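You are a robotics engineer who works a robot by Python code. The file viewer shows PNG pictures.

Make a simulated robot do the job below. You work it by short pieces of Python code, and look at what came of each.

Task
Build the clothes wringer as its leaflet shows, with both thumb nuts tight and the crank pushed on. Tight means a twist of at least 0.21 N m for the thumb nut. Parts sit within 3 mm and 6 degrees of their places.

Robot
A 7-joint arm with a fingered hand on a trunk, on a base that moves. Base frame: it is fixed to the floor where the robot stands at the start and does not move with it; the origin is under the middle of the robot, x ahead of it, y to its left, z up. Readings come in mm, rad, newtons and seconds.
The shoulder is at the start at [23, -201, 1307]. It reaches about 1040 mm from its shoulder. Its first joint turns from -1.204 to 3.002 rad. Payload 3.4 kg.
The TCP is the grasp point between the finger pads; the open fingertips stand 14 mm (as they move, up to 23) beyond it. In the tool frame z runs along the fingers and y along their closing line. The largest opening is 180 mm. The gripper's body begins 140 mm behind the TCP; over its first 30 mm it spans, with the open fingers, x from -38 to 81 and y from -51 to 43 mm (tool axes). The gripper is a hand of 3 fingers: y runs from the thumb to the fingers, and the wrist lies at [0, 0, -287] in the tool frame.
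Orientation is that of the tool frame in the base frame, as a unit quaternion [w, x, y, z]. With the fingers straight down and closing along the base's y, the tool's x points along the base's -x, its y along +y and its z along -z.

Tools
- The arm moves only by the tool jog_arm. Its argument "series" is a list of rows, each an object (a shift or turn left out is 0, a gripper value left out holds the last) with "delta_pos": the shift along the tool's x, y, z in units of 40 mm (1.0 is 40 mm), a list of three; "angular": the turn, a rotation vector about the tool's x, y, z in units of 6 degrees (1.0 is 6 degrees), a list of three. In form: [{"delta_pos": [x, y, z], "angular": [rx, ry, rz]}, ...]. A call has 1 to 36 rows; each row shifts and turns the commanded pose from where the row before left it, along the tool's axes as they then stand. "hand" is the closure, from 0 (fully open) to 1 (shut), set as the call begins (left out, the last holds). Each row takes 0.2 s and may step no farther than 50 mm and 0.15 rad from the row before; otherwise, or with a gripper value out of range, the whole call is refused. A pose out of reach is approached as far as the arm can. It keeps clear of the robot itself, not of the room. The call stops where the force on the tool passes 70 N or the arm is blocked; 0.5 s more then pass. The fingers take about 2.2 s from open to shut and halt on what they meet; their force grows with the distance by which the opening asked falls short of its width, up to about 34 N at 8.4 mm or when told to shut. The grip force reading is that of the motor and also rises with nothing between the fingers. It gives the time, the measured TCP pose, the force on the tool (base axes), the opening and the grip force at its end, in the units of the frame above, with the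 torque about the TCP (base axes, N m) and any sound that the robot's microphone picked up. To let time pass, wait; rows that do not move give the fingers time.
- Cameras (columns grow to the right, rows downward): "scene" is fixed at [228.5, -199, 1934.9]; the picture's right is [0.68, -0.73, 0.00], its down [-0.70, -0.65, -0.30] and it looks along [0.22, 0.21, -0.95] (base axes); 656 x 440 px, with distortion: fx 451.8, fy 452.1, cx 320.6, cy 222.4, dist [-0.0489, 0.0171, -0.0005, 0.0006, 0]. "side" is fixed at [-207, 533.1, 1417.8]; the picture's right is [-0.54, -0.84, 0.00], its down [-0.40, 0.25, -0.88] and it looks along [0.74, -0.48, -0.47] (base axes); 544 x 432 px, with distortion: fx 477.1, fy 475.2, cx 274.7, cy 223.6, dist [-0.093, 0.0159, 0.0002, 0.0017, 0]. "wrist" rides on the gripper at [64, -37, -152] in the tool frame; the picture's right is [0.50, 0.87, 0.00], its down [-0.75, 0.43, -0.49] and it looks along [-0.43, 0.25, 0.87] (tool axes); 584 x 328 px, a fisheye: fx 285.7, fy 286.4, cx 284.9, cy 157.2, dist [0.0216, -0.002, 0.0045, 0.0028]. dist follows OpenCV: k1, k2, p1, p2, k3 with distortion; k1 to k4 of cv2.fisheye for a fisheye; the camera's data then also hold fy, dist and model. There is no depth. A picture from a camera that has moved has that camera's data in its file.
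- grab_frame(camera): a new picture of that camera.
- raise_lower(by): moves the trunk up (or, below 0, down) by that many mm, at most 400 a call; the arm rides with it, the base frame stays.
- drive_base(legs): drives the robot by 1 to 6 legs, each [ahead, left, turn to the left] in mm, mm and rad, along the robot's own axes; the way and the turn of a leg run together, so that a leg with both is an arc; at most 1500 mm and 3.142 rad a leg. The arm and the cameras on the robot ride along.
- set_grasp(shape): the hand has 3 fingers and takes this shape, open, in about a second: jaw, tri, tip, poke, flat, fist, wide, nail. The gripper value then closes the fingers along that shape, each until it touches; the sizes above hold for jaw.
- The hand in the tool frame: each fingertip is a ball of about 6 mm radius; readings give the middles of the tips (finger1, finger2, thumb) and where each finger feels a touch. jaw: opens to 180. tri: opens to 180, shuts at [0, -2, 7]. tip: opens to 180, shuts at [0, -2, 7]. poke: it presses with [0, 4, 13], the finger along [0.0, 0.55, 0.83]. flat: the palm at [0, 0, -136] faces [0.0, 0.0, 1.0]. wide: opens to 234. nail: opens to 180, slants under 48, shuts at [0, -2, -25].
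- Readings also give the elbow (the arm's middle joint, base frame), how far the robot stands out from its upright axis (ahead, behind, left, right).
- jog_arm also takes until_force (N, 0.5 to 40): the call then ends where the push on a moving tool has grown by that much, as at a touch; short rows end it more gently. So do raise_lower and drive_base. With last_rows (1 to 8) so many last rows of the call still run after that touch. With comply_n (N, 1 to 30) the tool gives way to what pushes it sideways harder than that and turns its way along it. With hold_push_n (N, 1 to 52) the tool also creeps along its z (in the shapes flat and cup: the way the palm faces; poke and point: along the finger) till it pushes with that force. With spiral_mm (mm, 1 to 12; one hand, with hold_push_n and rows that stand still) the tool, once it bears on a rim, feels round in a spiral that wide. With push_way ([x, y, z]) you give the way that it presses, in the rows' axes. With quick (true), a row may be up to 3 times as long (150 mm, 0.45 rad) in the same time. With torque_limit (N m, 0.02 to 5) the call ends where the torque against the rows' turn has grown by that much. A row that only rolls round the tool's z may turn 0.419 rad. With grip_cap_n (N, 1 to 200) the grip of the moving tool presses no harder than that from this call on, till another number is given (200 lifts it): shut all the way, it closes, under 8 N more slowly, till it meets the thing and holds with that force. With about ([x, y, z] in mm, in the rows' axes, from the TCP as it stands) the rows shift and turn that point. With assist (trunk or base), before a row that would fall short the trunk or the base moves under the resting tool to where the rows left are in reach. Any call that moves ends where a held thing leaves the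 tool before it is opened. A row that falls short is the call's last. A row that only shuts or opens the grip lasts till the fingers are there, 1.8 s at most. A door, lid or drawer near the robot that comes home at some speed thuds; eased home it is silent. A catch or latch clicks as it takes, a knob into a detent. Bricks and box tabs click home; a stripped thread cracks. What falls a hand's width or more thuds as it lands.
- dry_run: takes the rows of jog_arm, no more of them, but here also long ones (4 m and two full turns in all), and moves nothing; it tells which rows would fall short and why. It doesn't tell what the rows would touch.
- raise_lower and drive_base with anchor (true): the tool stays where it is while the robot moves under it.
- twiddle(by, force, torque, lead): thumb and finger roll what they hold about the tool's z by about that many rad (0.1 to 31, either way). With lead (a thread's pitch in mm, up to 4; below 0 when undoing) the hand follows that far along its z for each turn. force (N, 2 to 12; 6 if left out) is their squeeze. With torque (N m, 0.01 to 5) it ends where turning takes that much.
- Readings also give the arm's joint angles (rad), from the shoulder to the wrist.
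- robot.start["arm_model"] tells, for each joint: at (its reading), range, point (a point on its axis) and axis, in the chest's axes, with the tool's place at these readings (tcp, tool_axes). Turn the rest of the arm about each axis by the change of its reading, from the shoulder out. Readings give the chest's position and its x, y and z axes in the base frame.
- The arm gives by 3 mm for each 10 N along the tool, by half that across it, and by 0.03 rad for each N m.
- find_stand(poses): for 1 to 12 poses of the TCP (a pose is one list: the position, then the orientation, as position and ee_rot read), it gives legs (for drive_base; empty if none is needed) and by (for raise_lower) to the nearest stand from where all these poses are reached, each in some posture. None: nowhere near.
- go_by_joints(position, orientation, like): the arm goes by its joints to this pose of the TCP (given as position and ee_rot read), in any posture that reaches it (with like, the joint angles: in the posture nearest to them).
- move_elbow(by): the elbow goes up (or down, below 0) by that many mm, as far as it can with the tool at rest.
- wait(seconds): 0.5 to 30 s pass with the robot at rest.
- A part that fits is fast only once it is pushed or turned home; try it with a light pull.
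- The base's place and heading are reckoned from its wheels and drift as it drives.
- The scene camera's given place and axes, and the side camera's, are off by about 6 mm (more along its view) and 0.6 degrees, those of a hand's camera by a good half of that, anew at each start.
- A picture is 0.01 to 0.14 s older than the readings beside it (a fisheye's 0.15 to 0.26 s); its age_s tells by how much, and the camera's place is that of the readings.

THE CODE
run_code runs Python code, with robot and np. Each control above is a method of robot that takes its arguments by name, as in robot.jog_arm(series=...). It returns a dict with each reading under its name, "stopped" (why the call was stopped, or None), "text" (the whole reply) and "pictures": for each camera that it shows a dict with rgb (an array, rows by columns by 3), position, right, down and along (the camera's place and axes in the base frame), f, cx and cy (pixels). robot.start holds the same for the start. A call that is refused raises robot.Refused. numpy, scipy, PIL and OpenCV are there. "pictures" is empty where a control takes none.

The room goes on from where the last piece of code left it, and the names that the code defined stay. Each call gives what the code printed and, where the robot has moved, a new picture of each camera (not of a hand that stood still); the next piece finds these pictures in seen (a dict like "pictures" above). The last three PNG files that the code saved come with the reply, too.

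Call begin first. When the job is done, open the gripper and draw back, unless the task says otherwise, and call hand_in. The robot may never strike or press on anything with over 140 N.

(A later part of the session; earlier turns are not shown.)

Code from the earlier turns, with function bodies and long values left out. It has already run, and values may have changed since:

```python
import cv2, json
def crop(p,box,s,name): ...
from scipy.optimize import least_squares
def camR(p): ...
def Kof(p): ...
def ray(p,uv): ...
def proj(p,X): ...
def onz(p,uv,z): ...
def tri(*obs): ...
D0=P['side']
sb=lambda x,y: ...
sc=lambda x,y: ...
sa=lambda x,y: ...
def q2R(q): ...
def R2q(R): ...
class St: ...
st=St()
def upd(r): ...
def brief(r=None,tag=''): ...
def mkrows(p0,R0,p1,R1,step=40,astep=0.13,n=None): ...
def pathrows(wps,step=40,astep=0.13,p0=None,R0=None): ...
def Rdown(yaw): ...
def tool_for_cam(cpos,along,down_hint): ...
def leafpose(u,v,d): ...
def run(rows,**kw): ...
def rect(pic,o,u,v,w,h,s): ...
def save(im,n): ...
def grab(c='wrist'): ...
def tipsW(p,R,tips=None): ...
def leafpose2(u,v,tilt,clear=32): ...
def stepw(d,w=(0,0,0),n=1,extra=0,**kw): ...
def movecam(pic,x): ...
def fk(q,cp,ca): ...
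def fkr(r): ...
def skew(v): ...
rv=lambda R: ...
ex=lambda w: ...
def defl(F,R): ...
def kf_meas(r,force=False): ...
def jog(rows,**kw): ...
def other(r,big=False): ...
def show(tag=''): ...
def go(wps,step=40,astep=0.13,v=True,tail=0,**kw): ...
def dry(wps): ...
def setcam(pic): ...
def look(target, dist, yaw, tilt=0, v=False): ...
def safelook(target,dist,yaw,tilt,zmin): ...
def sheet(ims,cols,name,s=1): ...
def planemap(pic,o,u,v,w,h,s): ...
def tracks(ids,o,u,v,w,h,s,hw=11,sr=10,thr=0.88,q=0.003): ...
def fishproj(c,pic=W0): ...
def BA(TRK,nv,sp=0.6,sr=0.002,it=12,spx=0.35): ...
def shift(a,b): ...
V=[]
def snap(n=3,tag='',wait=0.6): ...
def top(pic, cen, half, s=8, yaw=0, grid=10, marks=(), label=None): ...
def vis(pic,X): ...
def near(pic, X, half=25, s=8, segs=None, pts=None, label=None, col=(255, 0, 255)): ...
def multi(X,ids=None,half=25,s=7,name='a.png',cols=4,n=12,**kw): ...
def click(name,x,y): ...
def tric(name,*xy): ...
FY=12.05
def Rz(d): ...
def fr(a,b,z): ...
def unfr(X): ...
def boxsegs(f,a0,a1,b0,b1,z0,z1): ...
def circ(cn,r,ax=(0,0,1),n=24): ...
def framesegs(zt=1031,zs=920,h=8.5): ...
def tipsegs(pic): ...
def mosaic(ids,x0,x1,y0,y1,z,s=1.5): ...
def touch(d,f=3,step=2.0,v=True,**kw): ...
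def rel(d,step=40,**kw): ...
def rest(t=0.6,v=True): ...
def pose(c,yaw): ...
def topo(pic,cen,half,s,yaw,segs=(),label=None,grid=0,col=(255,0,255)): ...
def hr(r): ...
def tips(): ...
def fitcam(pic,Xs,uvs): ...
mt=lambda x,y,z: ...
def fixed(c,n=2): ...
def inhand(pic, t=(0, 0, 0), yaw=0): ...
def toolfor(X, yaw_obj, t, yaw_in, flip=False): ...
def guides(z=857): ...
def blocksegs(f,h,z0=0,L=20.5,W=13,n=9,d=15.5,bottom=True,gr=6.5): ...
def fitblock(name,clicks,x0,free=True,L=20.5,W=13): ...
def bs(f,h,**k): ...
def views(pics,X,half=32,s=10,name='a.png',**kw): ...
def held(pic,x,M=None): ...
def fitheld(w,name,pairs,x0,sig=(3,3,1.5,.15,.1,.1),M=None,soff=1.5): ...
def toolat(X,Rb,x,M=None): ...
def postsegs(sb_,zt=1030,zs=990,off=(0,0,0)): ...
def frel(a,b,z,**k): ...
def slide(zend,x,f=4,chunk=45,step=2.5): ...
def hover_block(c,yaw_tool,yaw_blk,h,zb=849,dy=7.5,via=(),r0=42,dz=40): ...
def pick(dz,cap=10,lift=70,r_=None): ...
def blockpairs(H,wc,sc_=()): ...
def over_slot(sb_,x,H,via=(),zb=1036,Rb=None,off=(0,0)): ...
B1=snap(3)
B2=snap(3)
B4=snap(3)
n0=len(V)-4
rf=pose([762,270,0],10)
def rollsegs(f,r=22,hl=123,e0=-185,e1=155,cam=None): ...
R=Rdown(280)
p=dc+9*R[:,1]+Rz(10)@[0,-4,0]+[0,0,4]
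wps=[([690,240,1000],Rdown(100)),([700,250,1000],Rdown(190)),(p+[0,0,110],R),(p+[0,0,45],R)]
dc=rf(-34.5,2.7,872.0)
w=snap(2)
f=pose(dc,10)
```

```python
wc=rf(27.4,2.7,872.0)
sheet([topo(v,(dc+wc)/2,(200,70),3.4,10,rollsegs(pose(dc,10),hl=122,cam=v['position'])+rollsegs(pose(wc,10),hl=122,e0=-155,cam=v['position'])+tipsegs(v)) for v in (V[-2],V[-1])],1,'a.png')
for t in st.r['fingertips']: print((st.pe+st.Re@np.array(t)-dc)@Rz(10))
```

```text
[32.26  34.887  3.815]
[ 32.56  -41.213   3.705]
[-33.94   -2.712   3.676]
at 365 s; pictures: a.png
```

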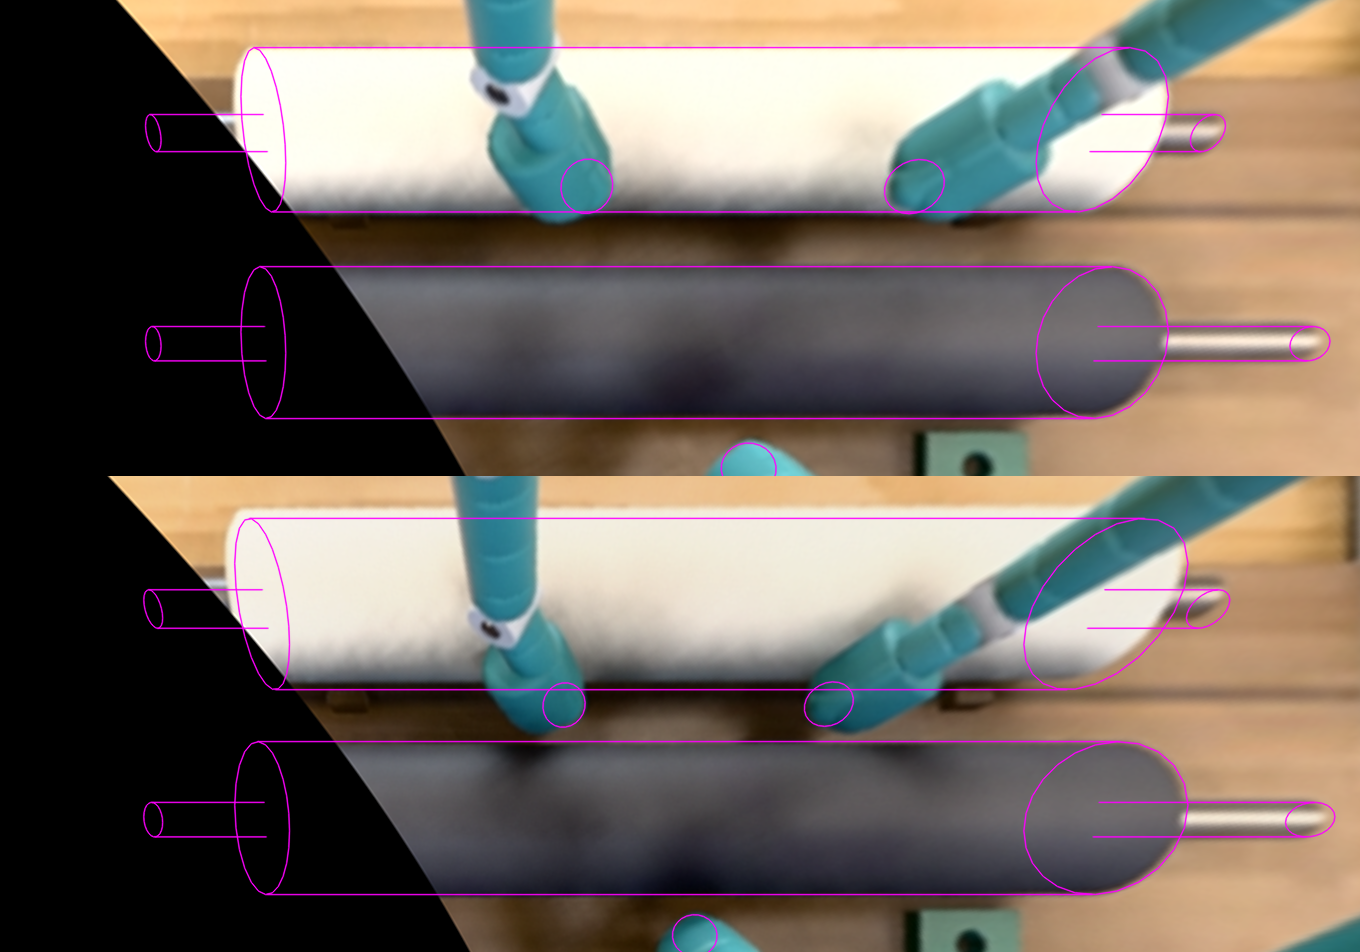

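```python
rel(Rz(10)@[-2.7,0,0]);r=touch([0,0,-7],4,1.0);tips()
for t in st.r['fingertips']: print((st.pe+st.Re@np.array(t)-dc)@Rz(10))
if not r['stopped']:
    jog([{}],hand=1,grip_cap_n=28);rest();tips();pg=st.pe.copy();Rg=st.Re.copy()
    rel([0,0,10],step=3);rest();tips()
    w=snap(2)
    sheet([topo(v,dc+[0,0,9],(200,50),3.4,10,rollsegs(pose(dc+[0,0,9],10),hl=122,cam=v['position'])+tipsegs(v)) for v in (w,)]+[near(fixed('side'),dc,(200,70),3.4,segs=rollsegs(pose(dc+[0,0,9],10),hl=122,cam=D0['position']))],1,'a.png')
```

```text
t 365.8 est [735.8 264.7 883.2] read [736.4, 263.9, 883.3] F [1.0, -0.4, 1.0] T [0.01, -0.02, 0.0] w 75.7 ff 0.1 
touch t 367.4 est [735.8 264.5 876.5] read [736.0, 264.1, 877.2] F [-0.2, 0.7, -0.4] T [-0.03, 0.02, 0.03] w 75.7 ff 0.1 
   tips [[37.8, 22.1, 7.2], [-38.3, 22.4, 7.3], [0.2, -44.1, 7.3]] touch None w 75.7 ff 0.1
[29.871 34.242 -2.684]
[ 30.175 -41.858  -2.768]
[-36.327  -3.361  -2.818]
rest t 369.5 est [736.  264.7 876.3] read [736.5, 265.3, 875.4] F [2.3, -0.5, -0.5] T [0.02, -0.02, 0.05] w 59.5 ff 19.6 
    > touch: [[32.2, 12.9, 7.0], [-28.8, 12.8, 7.5], [0.6, -30.2, 6.2]]
   tips [[32.9, 19.3, 7.5], [-29.6, 17.9, 8.4], [-0.1, -35.8, 6.8]] touch [[32.2, 12.9, 7.0], [-28.8, 12.8, 7.5], [0.6, -30.2, 6.2]] w 59.5 ff 19.6
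 t 370.9 est [736.  264.7 885.8] read [736.0, 265.2, 882.1] F [-0.1, 1.2, -6.4] T [-0.03, -0.04, 0.0] w 45.5 ff 28.1 
    > touch: [[11.0, 12.4, 3.0], [-7.1, 12.0, 3.7], [-0.4, -30.8, 4.5]]
rest t 371.5 est [735.9 264.6 885.5] read [735.7, 263.9, 882.0] F [0.5, -0.4, -6.8] T [-0.01, -0.07, 0.03] w 46.1 ff 28.0 
    > touch: [[11.1, 11.6, 2.9], [-8.3, 11.7, 2.9], [-1.1, -31.3, 4.5]]
   tips [[11.0, 15.1, 3.7], [-7.4, 15.6, 2.6], [0.2, -34.6, 6.8]] touch [[11.1, 11.6, 2.9], [-8.3, 11.7, 2.9], [-1.1, -31.3, 4.5]] w 46.1 ff 28.0
at 372 s; pictures: scene, wrist, side, a.png
```

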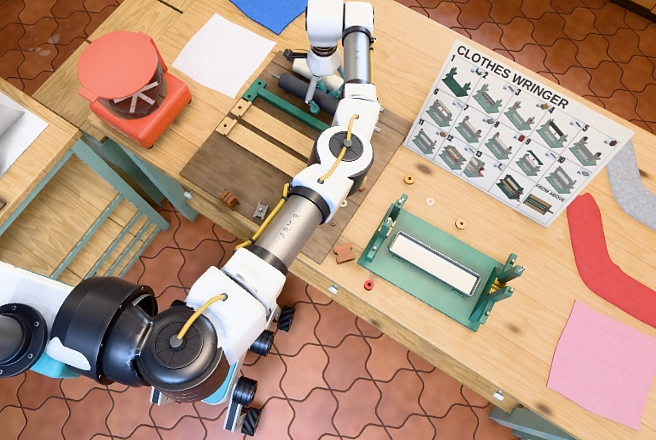

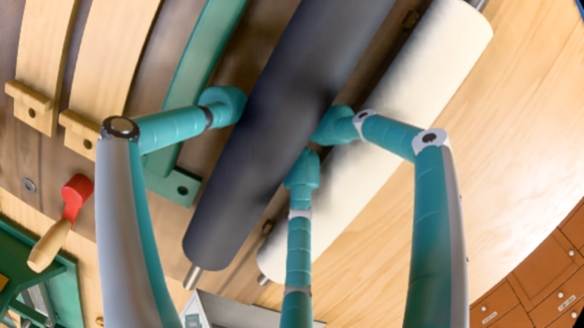

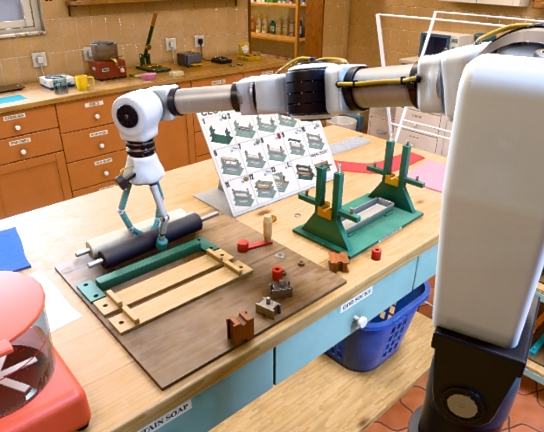

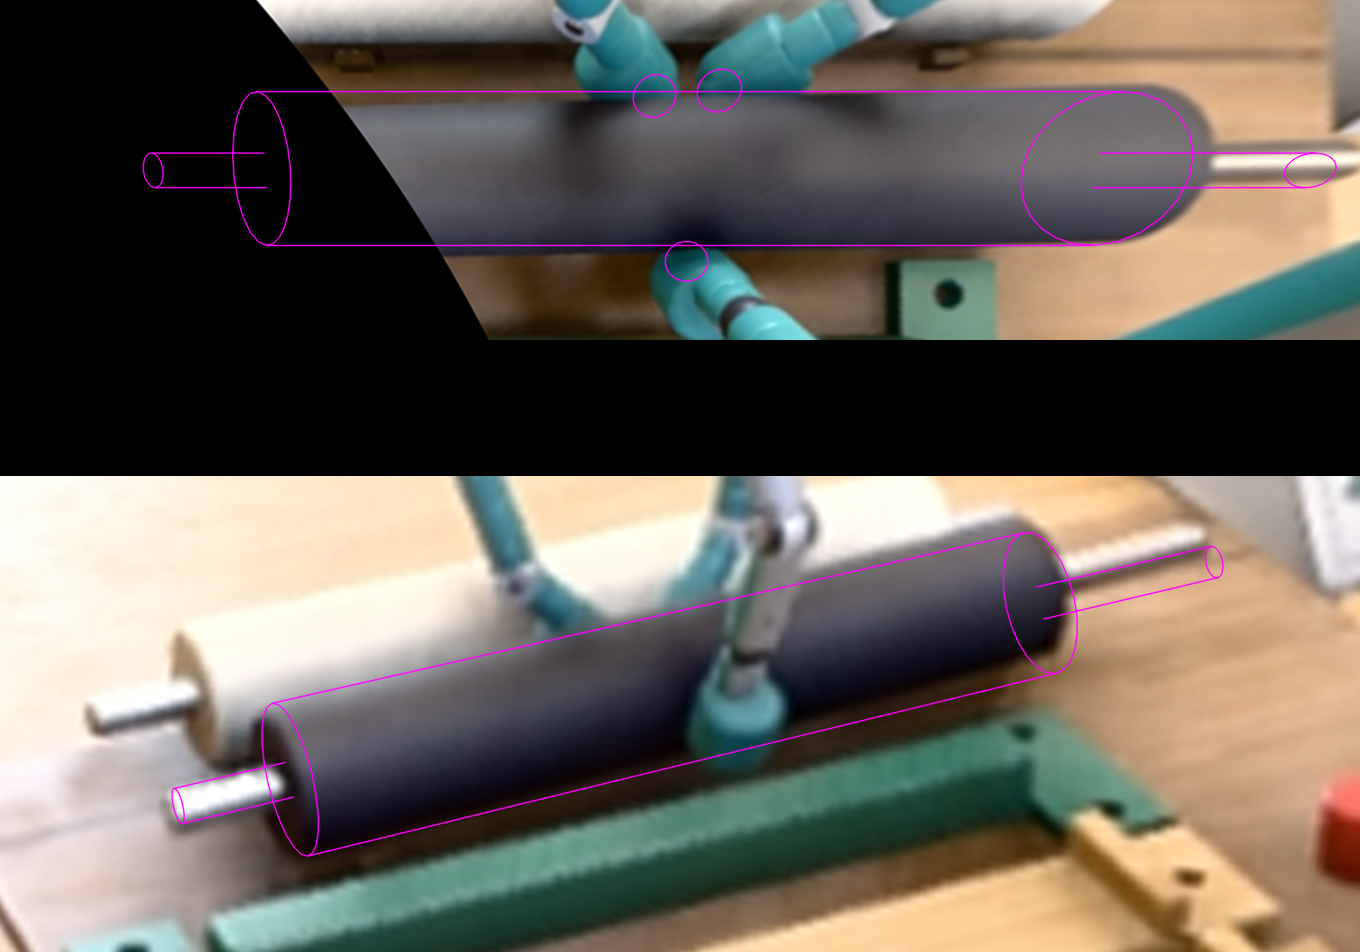

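```python
from scipy.ndimage import map_coordinates, gaussian_filter
def occl(pic):
    # rough mask of the fingers by their teal colour / grey backs is too unsure: mask teal only
    hsv=cv2.cvtColor(pic['rgb'],cv2.COLOR_RGB2HSV)
    m=((hsv[...,0]>=84)&(hsv[...,0]<=104)&(hsv[...,1]>70)).astype(np.uint8)
    return cv2.dilate(m,np.ones((7,7),np.uint8))>0
def edgefit(pics,model,x0,sig,sr=(8,4,2.5),gmin=6,spx=0.5,v=True):
    # model(x,pic)->list of polylines (world); edges are sought across each piece
    x=np.array(x0,float);x0=x.copy();sig=np.array(sig,float)
    IM=[gaussian_filter(p['rgb'].astype(np.float32),(0.7,0.7,0)) for p in pics];OC=[occl(p) for p in pics]
    def pts(x,p):
        A=[];B=[]
        for sg in model(x,p):
            sg=np.array(sg);A.append(sg[:-1]);B.append(sg[1:])
        return proj(p,np.vstack(A)),proj(p,np.vstack(B))
    for R_ in sr:
        ob=[]
        for p,im,oc in zip(pics,IM,OC):
            a,b=pts(x,p);m=(a+b)/2;t=b-a;t/=np.linalg.norm(t,axis=1)[:,None]+1e-9;n=np.c_[-t[:,1],t[:,0]]
            Rr=R_ if p['model']=='fisheye' else max(2,R_/2)
            s=np.arange(-Rr-.5,Rr+.51,0.25);q=m[:,None]+s[None,:,None]*n[:,None]
            h,w_=im.shape[:2];ok=(q[...,0].min(1)>1)&(q[...,0].max(1)<w_-2)&(q[...,1].min(1)>1)&(q[...,1].max(1)<h-2)
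            val=np.stack([map_coordinates(im[...,k],[q[...,1],q[...,0]],order=3,mode='nearest') for k in range(3)],-1)
            gr=np.linalg.norm(val[:,4:]-val[:,:-4],axis=2)/np.sqrt(3);s2=s[2:-2]
            k=np.argmax(gr*np.exp(-0.5*(s2/(1.3*Rr))**2),axis=1);gm=gr[np.arange(len(k)),k]
            ok&=(gm>gmin)&(k>0)&(k<len(s2)-1)
            tg=m+s2[k][:,None]*n
            ok&=~oc[np.clip(tg[:,1].round().astype(int),0,h-1),np.clip(tg[:,0].round().astype(int),0,w_-1)]
            ob.append((ok,tg,n))
        def res(x):
            o=[]
            for p,(ok,tg,n) in zip(pics,ob):
                a,b=pts(x,p);o.append((((a+b)/2-tg)*n).sum(1)[ok]/spx)
            return np.r_[np.concatenate(o),(x-x0)/sig]
        f=least_squares(res,x,loss='cauchy',f_scale=R_/2.5*1.0,x_scale=sig);x=f.x
    if v: print('n',[int(o[0].sum()) for o in ob],'med px',(np.median(np.abs(f.fun))*spx).round(2))
    return x
def rollmodel(f,cam,hl=122,e0=-184.3,e1=155,r=22):
    ax=f(0,1,0)-f(0,0,0);d=f(0,0,0)-cam;along=d@ax;d=d-ax*along;D=np.linalg.norm(d);d/=D;n=np.cross(ax,d);S=[]
    for rr,b0,b1,k in((r,-hl+4,hl-4,40),(5,e0+4,-hl-22,5),(5,hl+15,e1-4,3)):
        for s in(-1,1):
            o=s*n*rr*np.sqrt(1-(rr/D)**2)-d*rr*rr/D;S.append([f(0,b,0)+o for b in np.linspace(b0,b1,k+1)])
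    for b,rr,k in((-hl,r,16),(hl,r,16),(e0,4.5,4),(e1,4.5,4)):
        sgn=1 if (b+along)*np.sign(b)>0 else -1   # end face turned away: near arc is the outline
        t=np.linspace(-1.1,1.1,k+1);S.append([f(0,b,0)+rr*(n*np.sin(u)-sgn*d*np.cos(u)) for u in t])
    return S
MR=np.array([[0,1,0],[1,0,0],[0,0,-1.]])   # a=tool y, b=tool x
def fitroll(w,others,x0,e0=-184.3,M=MR,show_=True):
    def model(x,p):
        f=held(w,x[:6],M)
        if p['model']!='fisheye':
            k=6 if p['f']>470 else 8;off=x[k]*p['right']+x[k+1]*p['down'];f0=f;f=lambda a,b,z:f0(a,b,z)+off
        return rollmodel(f,p['position'],e0=e0)
    x=edgefit([w]+others,model,list(x0)+[0]*4,[6,4,4,1e-4,.06,.06,1.,1.,1.,1.])
    print('t',x[:3].round(2),'deg',np.degrees(x[3:6]).round(2),'off',x[6:].round(1))
    if show_:
        g=held(w,x[:6],M);c=g(0,0,0)
        sheet([topo(w,c,(200,50),3.4,np.degrees(np.arctan2(*(g(1,0,0)-c)[1::-1])),model(x,w))]+[near(o,c,(200,50 if o['f']>470 else 90),3.4,segs=model(x,o)) for o in others],1,'a.png') if False else save(np.vstack([topo(w,c,(200,50),3.4,np.degrees(np.arctan2(*(g(1,0,0)-c)[1::-1])),model(x,w))]+[near(o,c,(200,75),3.4,segs=model(x,o)) for o in others]),'a.png')
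    return x[:6]
rel([0,0,60],step=15);tips()
w=snap(3);xr=fitroll(w,[fixed('side',3)],[3,-10,-1,0,-0.03,-0.02])
rest(3);tips();w=snap(3);xr=fitroll(w,[fixed('side',3)],xr)
```

```text
t 374.3 est [735.8 264.6 945.8] read [734.7, 264.2, 945.4] F [0.1, -0.4, -6.6] T [-0.03, -0.12, 0.04] w 46.8 ff 27.9 
    > touch: [[9.9, 10.2, 3.4], [-7.6, 9.6, 2.8], [0.2, -32.6, 4.1]]
   tips [[10.2, 12.9, 3.8], [-7.2, 13.4, 4.1], [-0.5, -34.2, 6.6]] touch [[9.9, 10.2, 3.4], [-7.6, 9.6, 2.8], [0.2, -32.6, 4.1]] w 46.8 ff 27.9
n [82, 109] med px 0.24
t [  7.59 -11.49  -2.3 ] deg [-0.   -1.14 -0.05] off [ 0.2 -0.6  0.   0. ]
rest t 377.9 est [735.8 264.6 945.8] read [734.7, 264.2, 945.4] F [-0.3, -0.1, -6.8] T [-0.02, -0.04, 0.0] w 45.6 ff 28.5 
    > touch: [[9.1, 9.9, 3.0], [-7.4, 11.0, 3.0], [0.5, -33.4, 4.8]]
   tips [[9.2, 14.1, 3.5], [-6.7, 13.7, 2.9], [0.4, -35.3, 6.4]] touch [[9.1, 9.9, 3.0], [-7.4, 11.0, 3.0], [0.5, -33.4, 4.8]] w 45.6 ff 28.5
n [77, 111] med px 0.26
t [  8.32 -11.03  -2.63] deg [-0.   -2.16 -0.63] off [ 0.2 -0.7  0.   0. ]
at 379 s; pictures: scene, wrist, side, a.png
```

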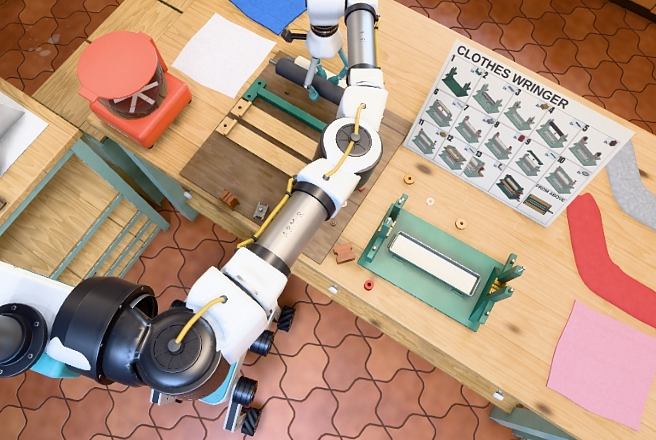

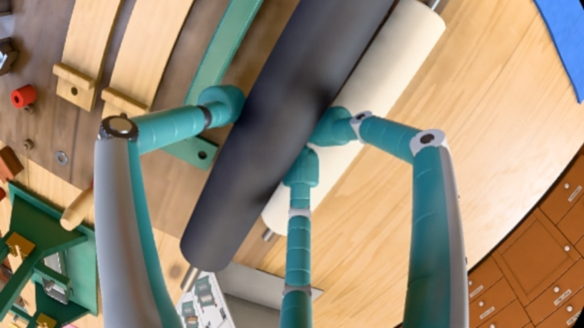

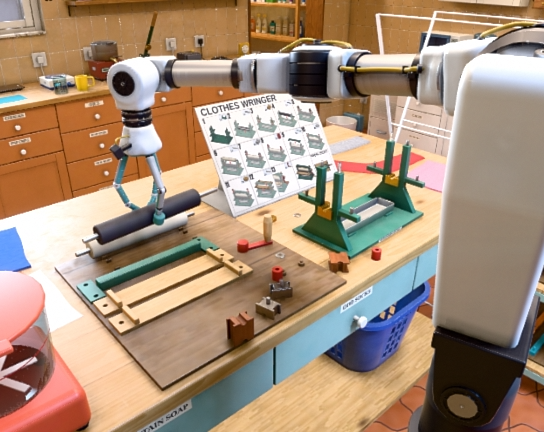

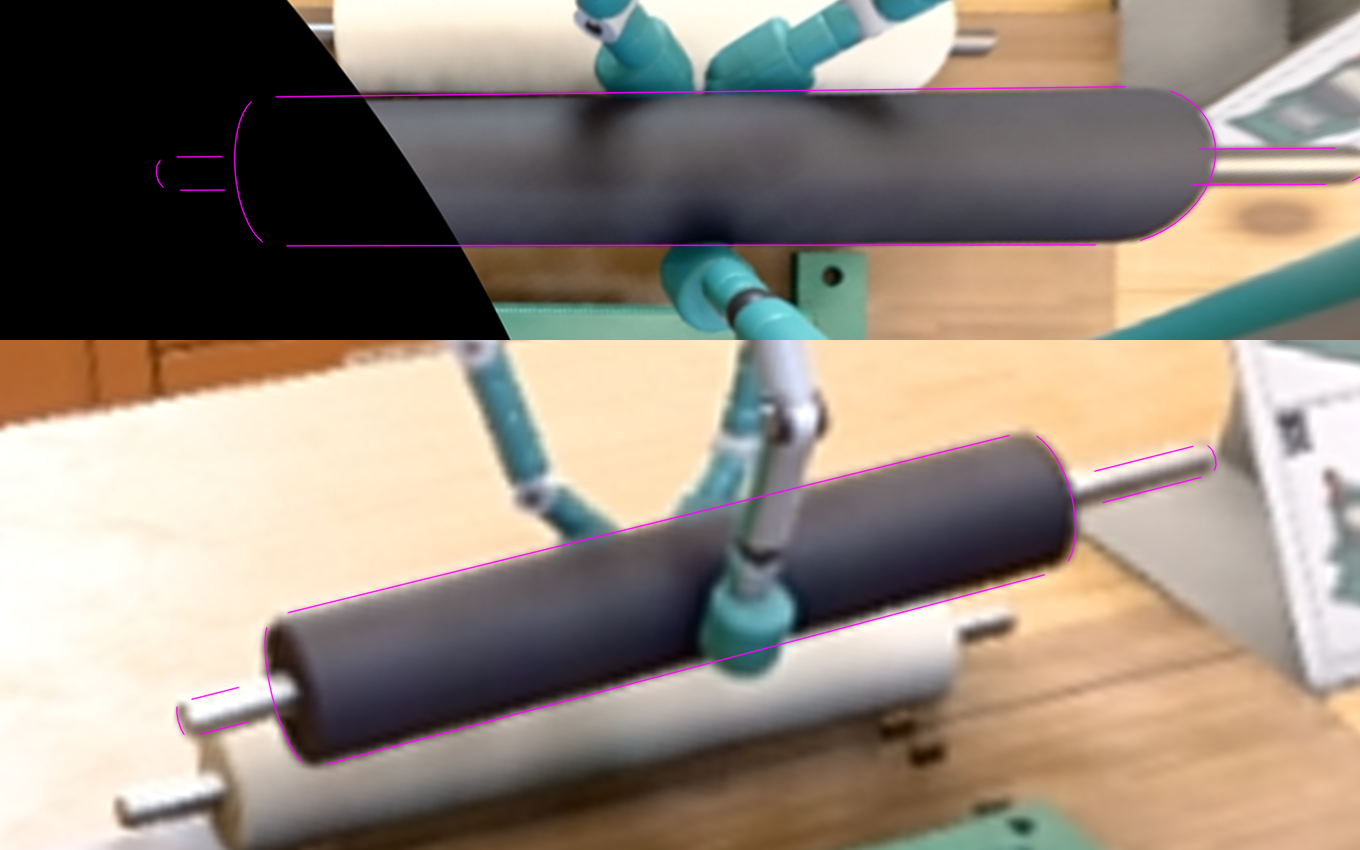

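```python
p,R=toolat(dc,Rz(10),xr,MR);print(p,R[:,2])
p=p+[0,0,2]
go([(p+[0,0,10],R)],step=15,v=False)
r=touch([0,0,-14],5,1.0);tips()
jog([{}],hand=hr(42));tips()
R=Rdown(280);p=dc+8*R[:,1]+Rz(10)@[0,-1,0]+[0,0,4]
rel([0,0,35],step=8,until_force=4,v=False);go([(p+[0,0,40],R)])
w=snap(3)
sheet([topo(v,(dc+wc)/2,(200,70),3.4,10,rollsegs(pose(dc,10),hl=122,cam=v['position'])+rollsegs(pose(wc,10),hl=122,e0=-155,cam=v['position'])+tipsegs(v)) for v in (V[-1],)],1,'a.png')
```

```text
[739.777 260.36  869.057] [-0.006  0.037 -0.999]
   !! position jump [-0.5  1.   7.4]
touch t 383.4 est [739.1 261.2 874.8] read [739.5, 261.4, 873.3] F [2.6, 0.8, -4.9] T [-0.03, -0.11, -0.01] w 45.3 ff 28.0 STOP:stopped in row 14: the force on the tool changed by as much as was asked; the commanded pose now lies on the row's line, as far along as the tool got
    > touch: [[8.2, 11.2, 2.6], [-6.0, 11.3, 3.6], [0.6, -31.8, 4.7]]
   tips [[7.5, 14.8, 3.5], [-5.2, 13.7, 3.3], [0.4, -35.3, 6.4]] touch [[8.2, 11.2, 2.6], [-6.0, 11.3, 3.6], [0.6, -31.8, 4.7]] w 45.3 ff 28.0
   tips [[36.8, 21.1, 6.8], [-37.3, 21.6, 7.7], [0.7, -42.6, 7.8]] touch None w 72.2 ff 0.1
 t 387.9 est [735.5 266.9 915.7] read [735.3, 266.4, 914.7] F [-0.2, -0.2, 0.4] T [0.0, -0.01, -0.02] w 72.1 ff 0.1
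at 388 s; pictures: scene, wrist, side, a.png
```

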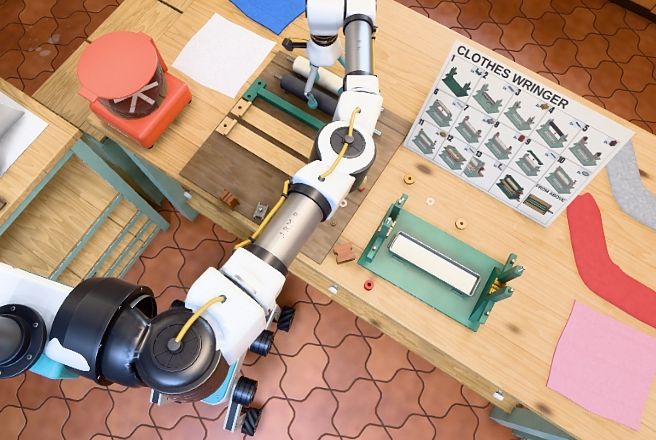

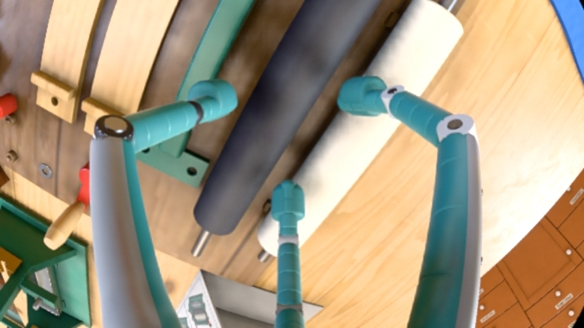

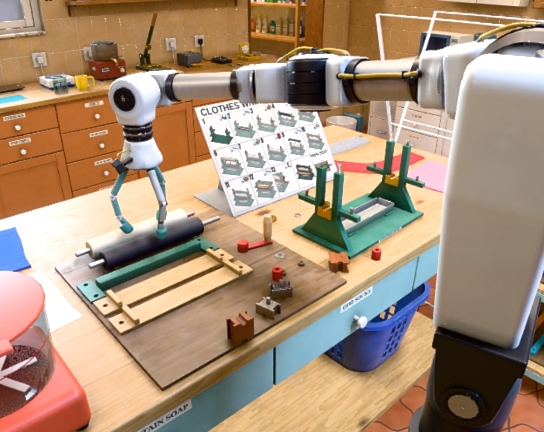

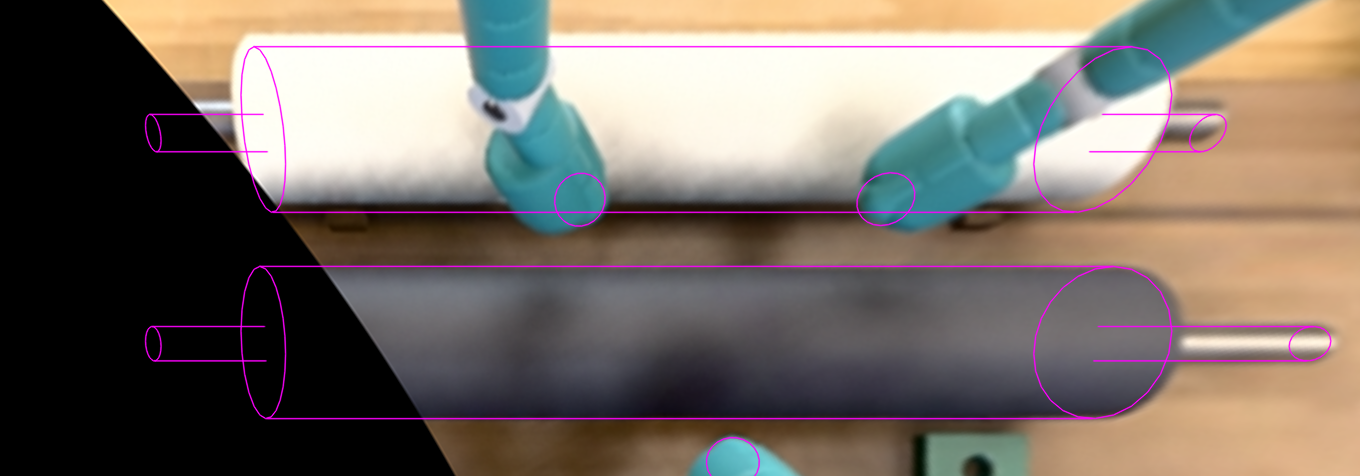

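```python
dc=rf(-34.5,0,872.0);p=dc+8.5*R[:,1]+Rz(10)@[0,-3,0]+[0,0,3.5]
go([(p+[0,0,25],R)],step=10,v=False)
r=go([(p,R)],step=2,until_force=4);tips()
if not r['stopped']:
    for rr in (35,33,31):
        jog([{}],hand=hr(rr),grip_cap_n=200);rest(1.0,v=False);print(rr,st.r['contact_force']);tips()
        if st.r['finger_force']>15: break
```

```text
t 392.5 est [736.9 262.3 875.4] read [736.6, 261.6, 875.1] F [0.5, 0.6, 1.1] T [-0.04, 0.0, -0.02] w 72.1 ff 0.0 
   tips [[36.8, 21.1, 6.8], [-37.3, 21.6, 7.7], [-0.6, -42.0, 8.5]] touch None w 72.1 ff 0.0
35 [1.1, 0.9, -0.4]
   tips [[26.6, 18.0, 7.7], [-26.9, 17.4, 7.5], [-0.7, -35.2, 7.6]] touch [[27.2, 12.6, 5.6], [-26.4, 12.7, 6.2], [0.3, -30.6, 7.4]] w 54.7 ff 0.8
33 [0.4, 0.2, 0.1]
   tips [[24.8, 17.3, 6.8], [-26.8, 18.5, 6.5], [-0.7, -35.2, 7.6]] touch [[26.3, 13.2, 5.5], [-27.0, 13.1, 6.0], [0.2, -30.4, 6.8]] w 54.5 ff 0.0
31 [3.2, 0.4, 0.6]
   tips [[21.9, 16.9, 6.8], [-22.0, 17.6, 6.1], [-0.1, -34.6, 7.5]] touch [[22.1, 11.5, 5.9], [-22.8, 12.0, 5.7], [-0.4, -30.7, 5.8]] w 51.4 ff 7.3
at 398 s; pictures: scene, wrist, side
```

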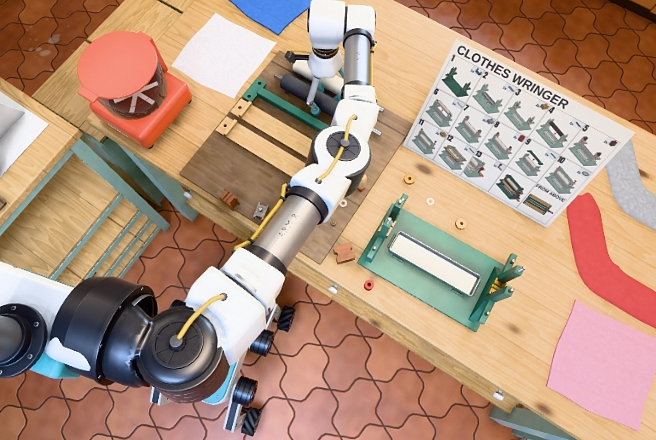

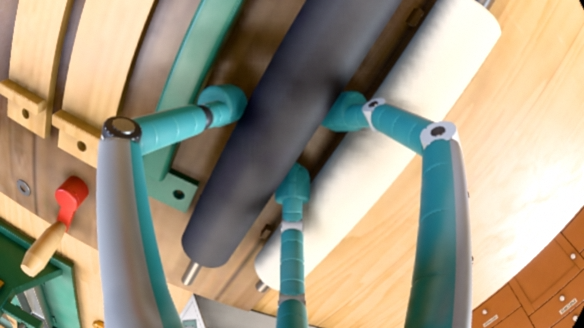

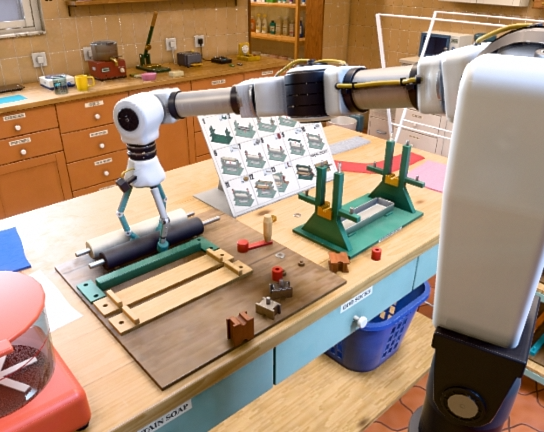

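```python
jog([{}],hand=hr(27.5),grip_cap_n=15);rest(1.0,v=False);tips()
rel([0,0,12],step=3);rest();tips()
w=snap(3);xr=fitroll(w,[fixed('side',3)],[3,-9,0,0,0,0])
rest(3);tips();w=snap(3);xr=fitroll(w,[fixed('side',3)],xr)
```

```text
tips [[19.9, 15.2, 5.9], [-20.1, 14.9, 5.7], [-0.2, -35.1, 7.5]] touch [[20.0, 11.4, 4.7], [-19.5, 12.0, 5.1], [0.5, -32.1, 5.9]] w 51.2 ff 15.5
 t 401.8 est [736.9 262.7 887.1] read [736.5, 263.4, 885.5] F [-0.5, -0.8, -6.3] T [0.02, -0.06, 0.03] w 49.9 ff 15.2 
    > touch: [[18.6, 11.8, 6.1], [-18.8, 12.0, 4.7], [0.2, -31.6, 5.6]]
rest t 402.4 est [737.1 262.5 887.4] read [737.7, 261.0, 887.1] F [-0.8, -0.1, -6.5] T [-0.01, -0.05, -0.02] w 49.9 ff 14.9 
    > touch: [[18.5, 12.5, 4.7], [-19.1, 12.7, 4.9], [-0.3, -31.0, 6.3]]
   tips [[17.0, 16.7, 6.2], [-18.9, 16.3, 5.7], [-0.2, -35.1, 7.5]] touch [[18.5, 12.5, 4.7], [-19.1, 12.7, 4.9], [-0.3, -31.0, 6.3]] w 49.9 ff 14.9
n [75, 110] med px 0.14
t [ 1.65 -9.51  1.94] deg [ 0.   -0.28  0.14] off [-4.  -3.1  0.   0. ]
rest t 406.0 est [737.1 262.5 887.4] read [737.7, 261.0, 887.0] F [-1.1, -1.1, -5.7] T [0.0, -0.08, 0.0] w 49.9 ff 14.9 
    > touch: [[17.4, 12.0, 4.8], [-18.7, 12.1, 4.8], [-0.1, -31.0, 6.2]]
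   tips [[17.0, 16.7, 6.2], [-18.9, 16.3, 5.7], [-0.2, -35.1, 7.5]] touch [[17.4, 12.0, 4.8], [-18.7, 12.1, 4.8], [-0.1, -31.0, 6.2]] w 49.9 ff 14.9
n [76, 109] med px 0.14
t [ 1.91 -9.53  1.85] deg [ 0.   -0.33  0.15] off [-4.  -3.1  0.   0. ]
at 407 s; pictures: scene, wrist, side, a.png
```

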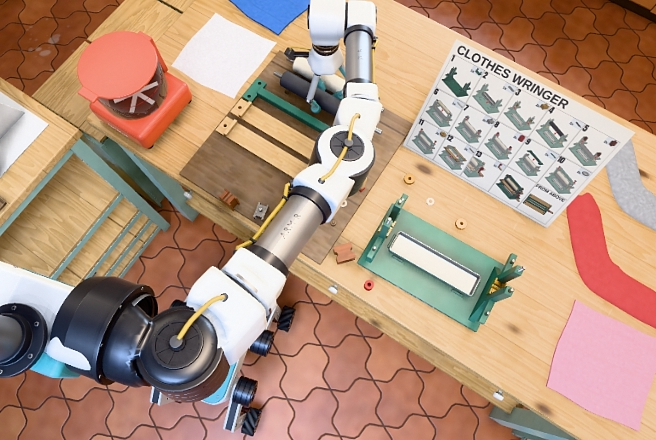

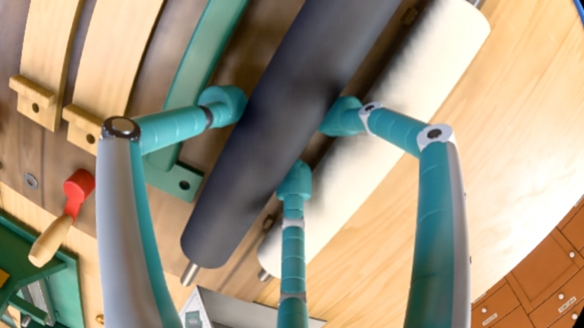

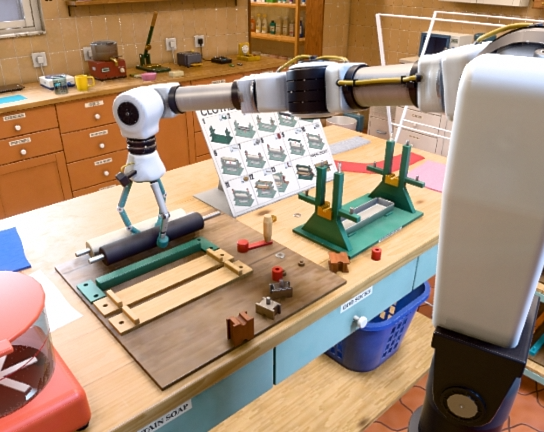

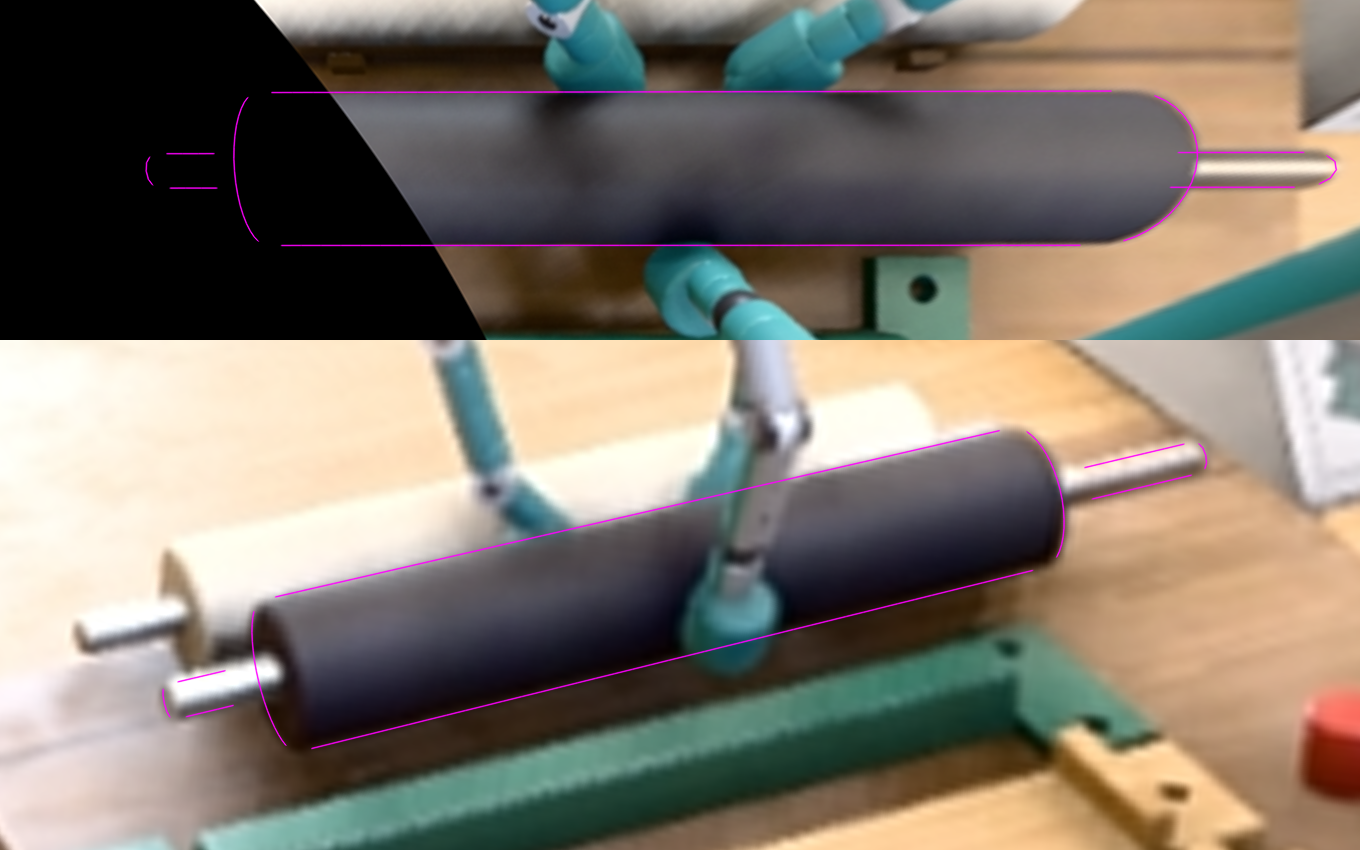

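```python
def defl(F,R):
    f=R.T@np.array(F,float); return R@(f*np.array([.15,.15,.15]))
p,R=toolat(fr(0,0,1095),Rz(FY),xr,MR)
rel([0,0,40],step=12,v=False)
go([(st.pe*[1,1,0]+[-30,0,1100],None),(p,R)],step=25);tips()
p,R=toolat(fr(0,0,1050),Rz(FY),xr,MR);go([(p,R)],step=12,until_force=4)
w=snap(3);sd=fixed('side',3);sn=fixed('scene',3);xr=fitroll(w,[sd,sn],xr)
g=held(w,xr,MR);print(unfr(g(0,-138,0)),unfr(g(0,138,0)))
views([w],fr(0,-138,1020),half=(70,60),s=6,name='b.png',segs=postsegs(-1)+rollmodel(g,w['position']))
```

```text
t 414.1 est [ 599.6 -232.5 1097. ] read [599.4, -232.8, 1096.1] F [0.3, 0.0, -6.4] T [0.03, -0.07, 0.01] w 48.8 ff 15.1 
    > touch: [[15.4, 12.1, 4.6], [-15.0, 12.5, 4.3], [0.2, -31.2, 7.0]]
   tips [[14.6, 15.3, 4.2], [-16.1, 15.3, 4.6], [-0.2, -35.1, 7.5]] touch [[15.4, 12.1, 4.6], [-15.0, 12.5, 4.3], [0.2, -31.2, 7.0]] w 48.8 ff 15.1
 t 417.0 est [ 600.1 -231.6 1051.8] read [600.7, -231.2, 1050.8] F [0.3, -0.3, -6.5] T [0.0, -0.02, -0.02] w 48.8 ff 15.0 
    > touch: [[15.5, 12.8, 4.9], [-15.5, 11.7, 4.9], [-0.1, -31.1, 5.8]]
n [74, 89, 90] med px 0.2
t [ 0.39 -9.34  2.88] deg [ 0.   -1.01 -0.02] off [-1.  -1.9 -1.6 -1.3]
[   1.147 -139.263 1050.047] [   0.085  136.712 1046.486]
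at 418 s; pictures: scene, wrist, side, a.png, b.png
```

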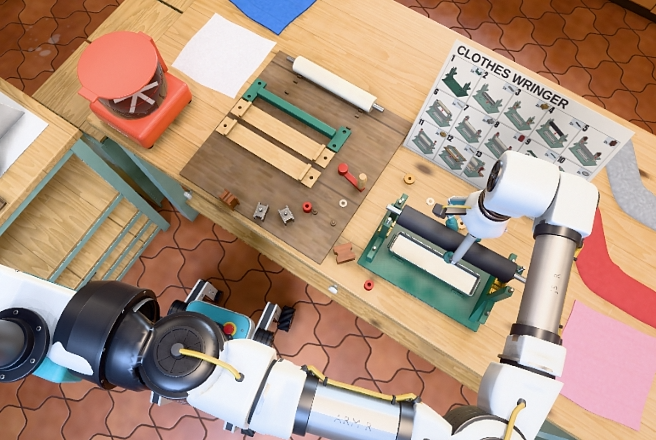

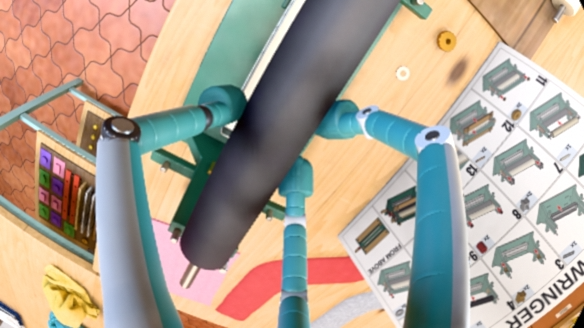

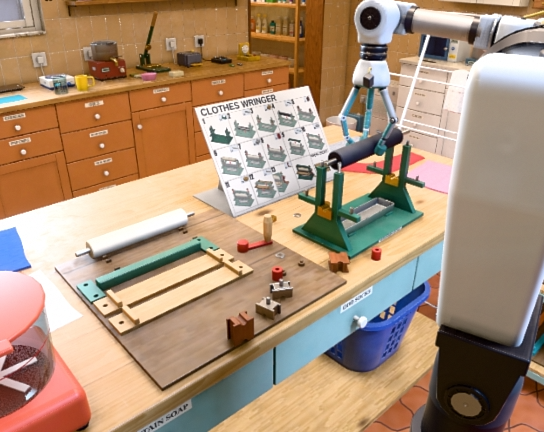

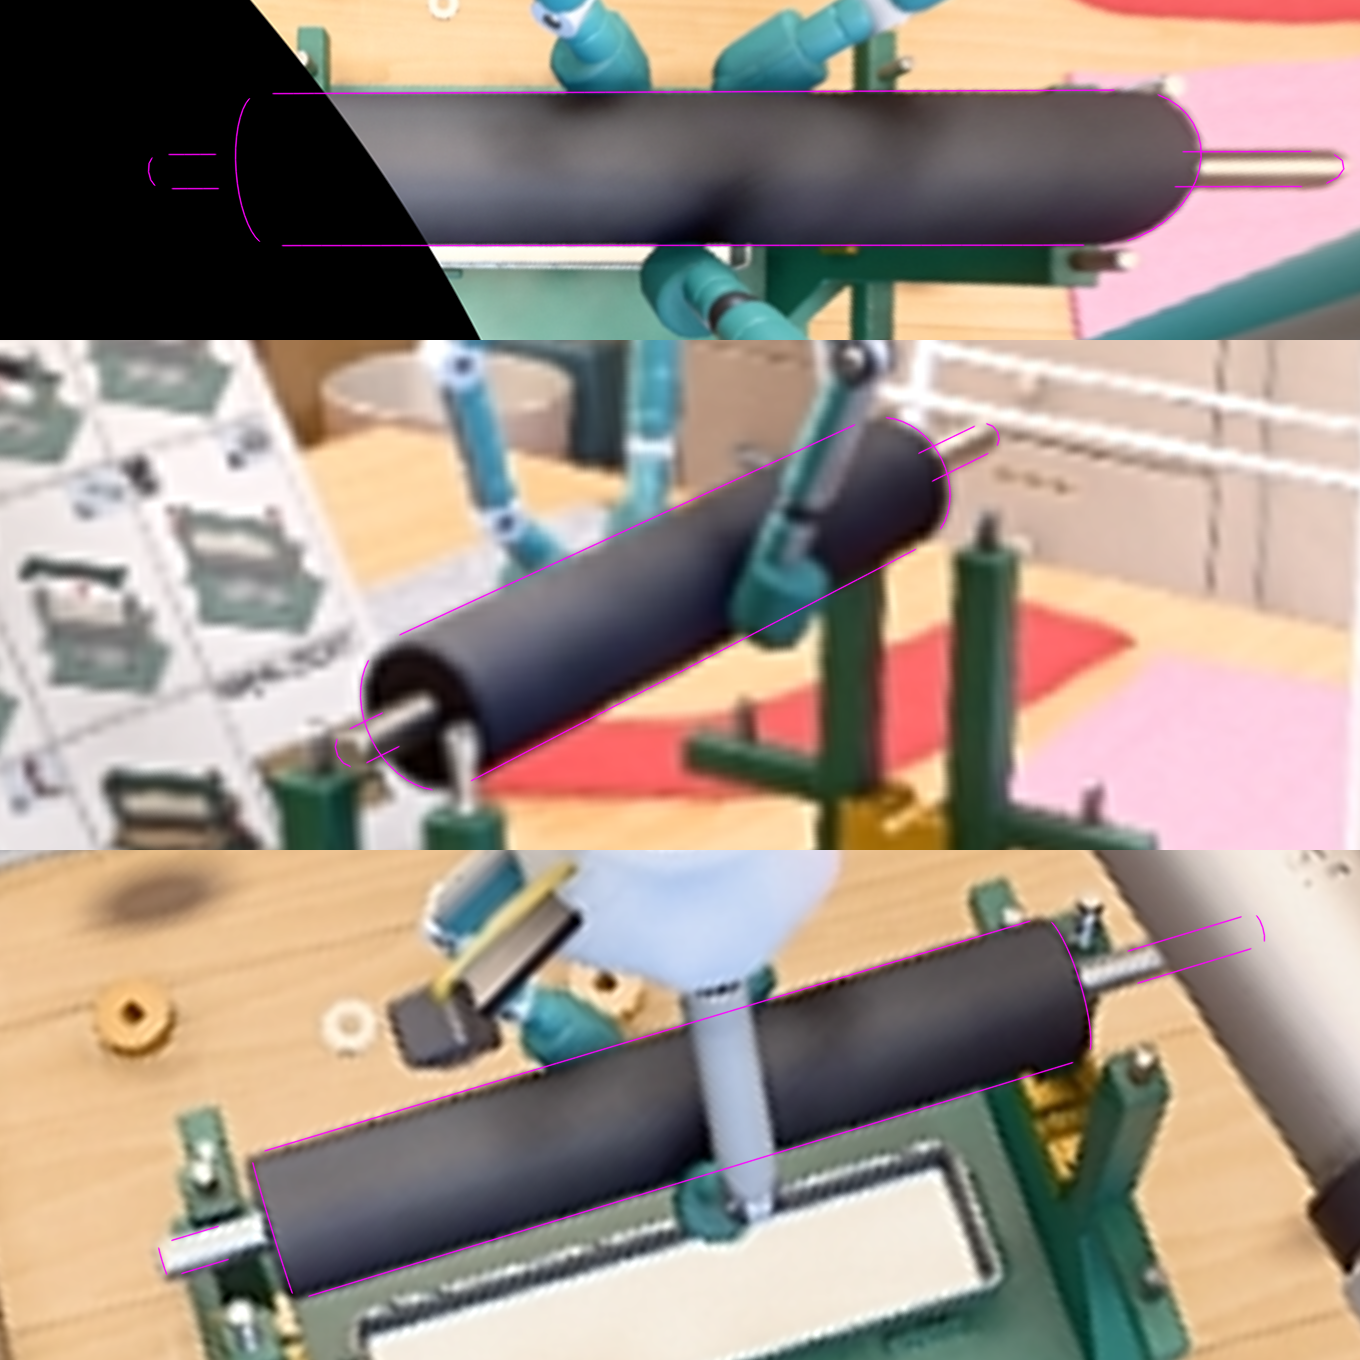

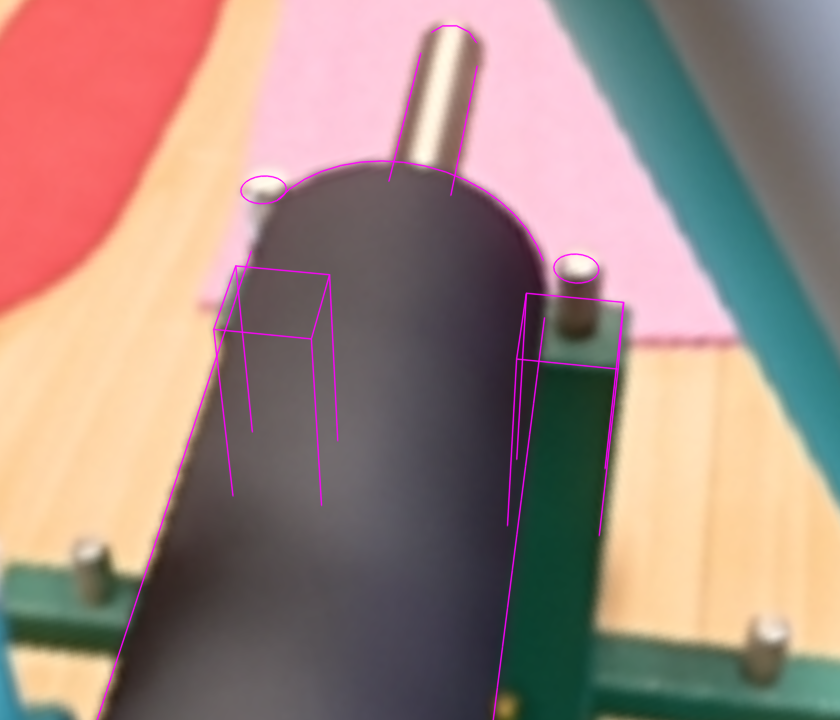

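```python
p,R=toolat(fr(0,0,1035),Rz(FY),xr,MR);go([(p,R)],step=8,until_force=4,v=False)
p,R=toolat(fr(0,0,966),Rz(FY),xr,MR);r=go([(p,R)],step=5,until_force=4)
w=snap(3);sd=fixed('side',3);sn=fixed('scene',3);xr=fitroll(w,[sd,sn],xr)
g=held(w,xr,MR);print(unfr(g(0,-138,0)),unfr(g(0,138,0)))
brs=lambda s:bs(lambda a,b,z:fr(a,s*138+b,915.6+z),22)[:3]
sheet([near(sn,fr(0,s*130,950),45,7,segs=brs(s)+rollmodel(g,sn['position'])) for s in(1,-1)],2,'b.png')
```

```text
t 421.9 est [ 599.3 -230.8  969. ] read [599.6, -231.9, 968.4] F [-0.2, 0.5, -7.1] T [0.01, -0.05, -0.01] w 48.5 ff 15.2 
    > touch: [[14.2, 12.1, 4.7], [-14.7, 11.4, 4.2], [-0.2, -30.9, 6.1]]
n [65, 69, 100] med px 0.25
t [ 2.12 -9.58  2.34] deg [ 0.   -1.53  0.18] off [-1.4 -2.4 -0.2 -2.6]
[  -0.746 -136.673  967.038] [  0.193 139.312 964.381]
at 423 s; pictures: scene, wrist, side, a.png, b.png
```

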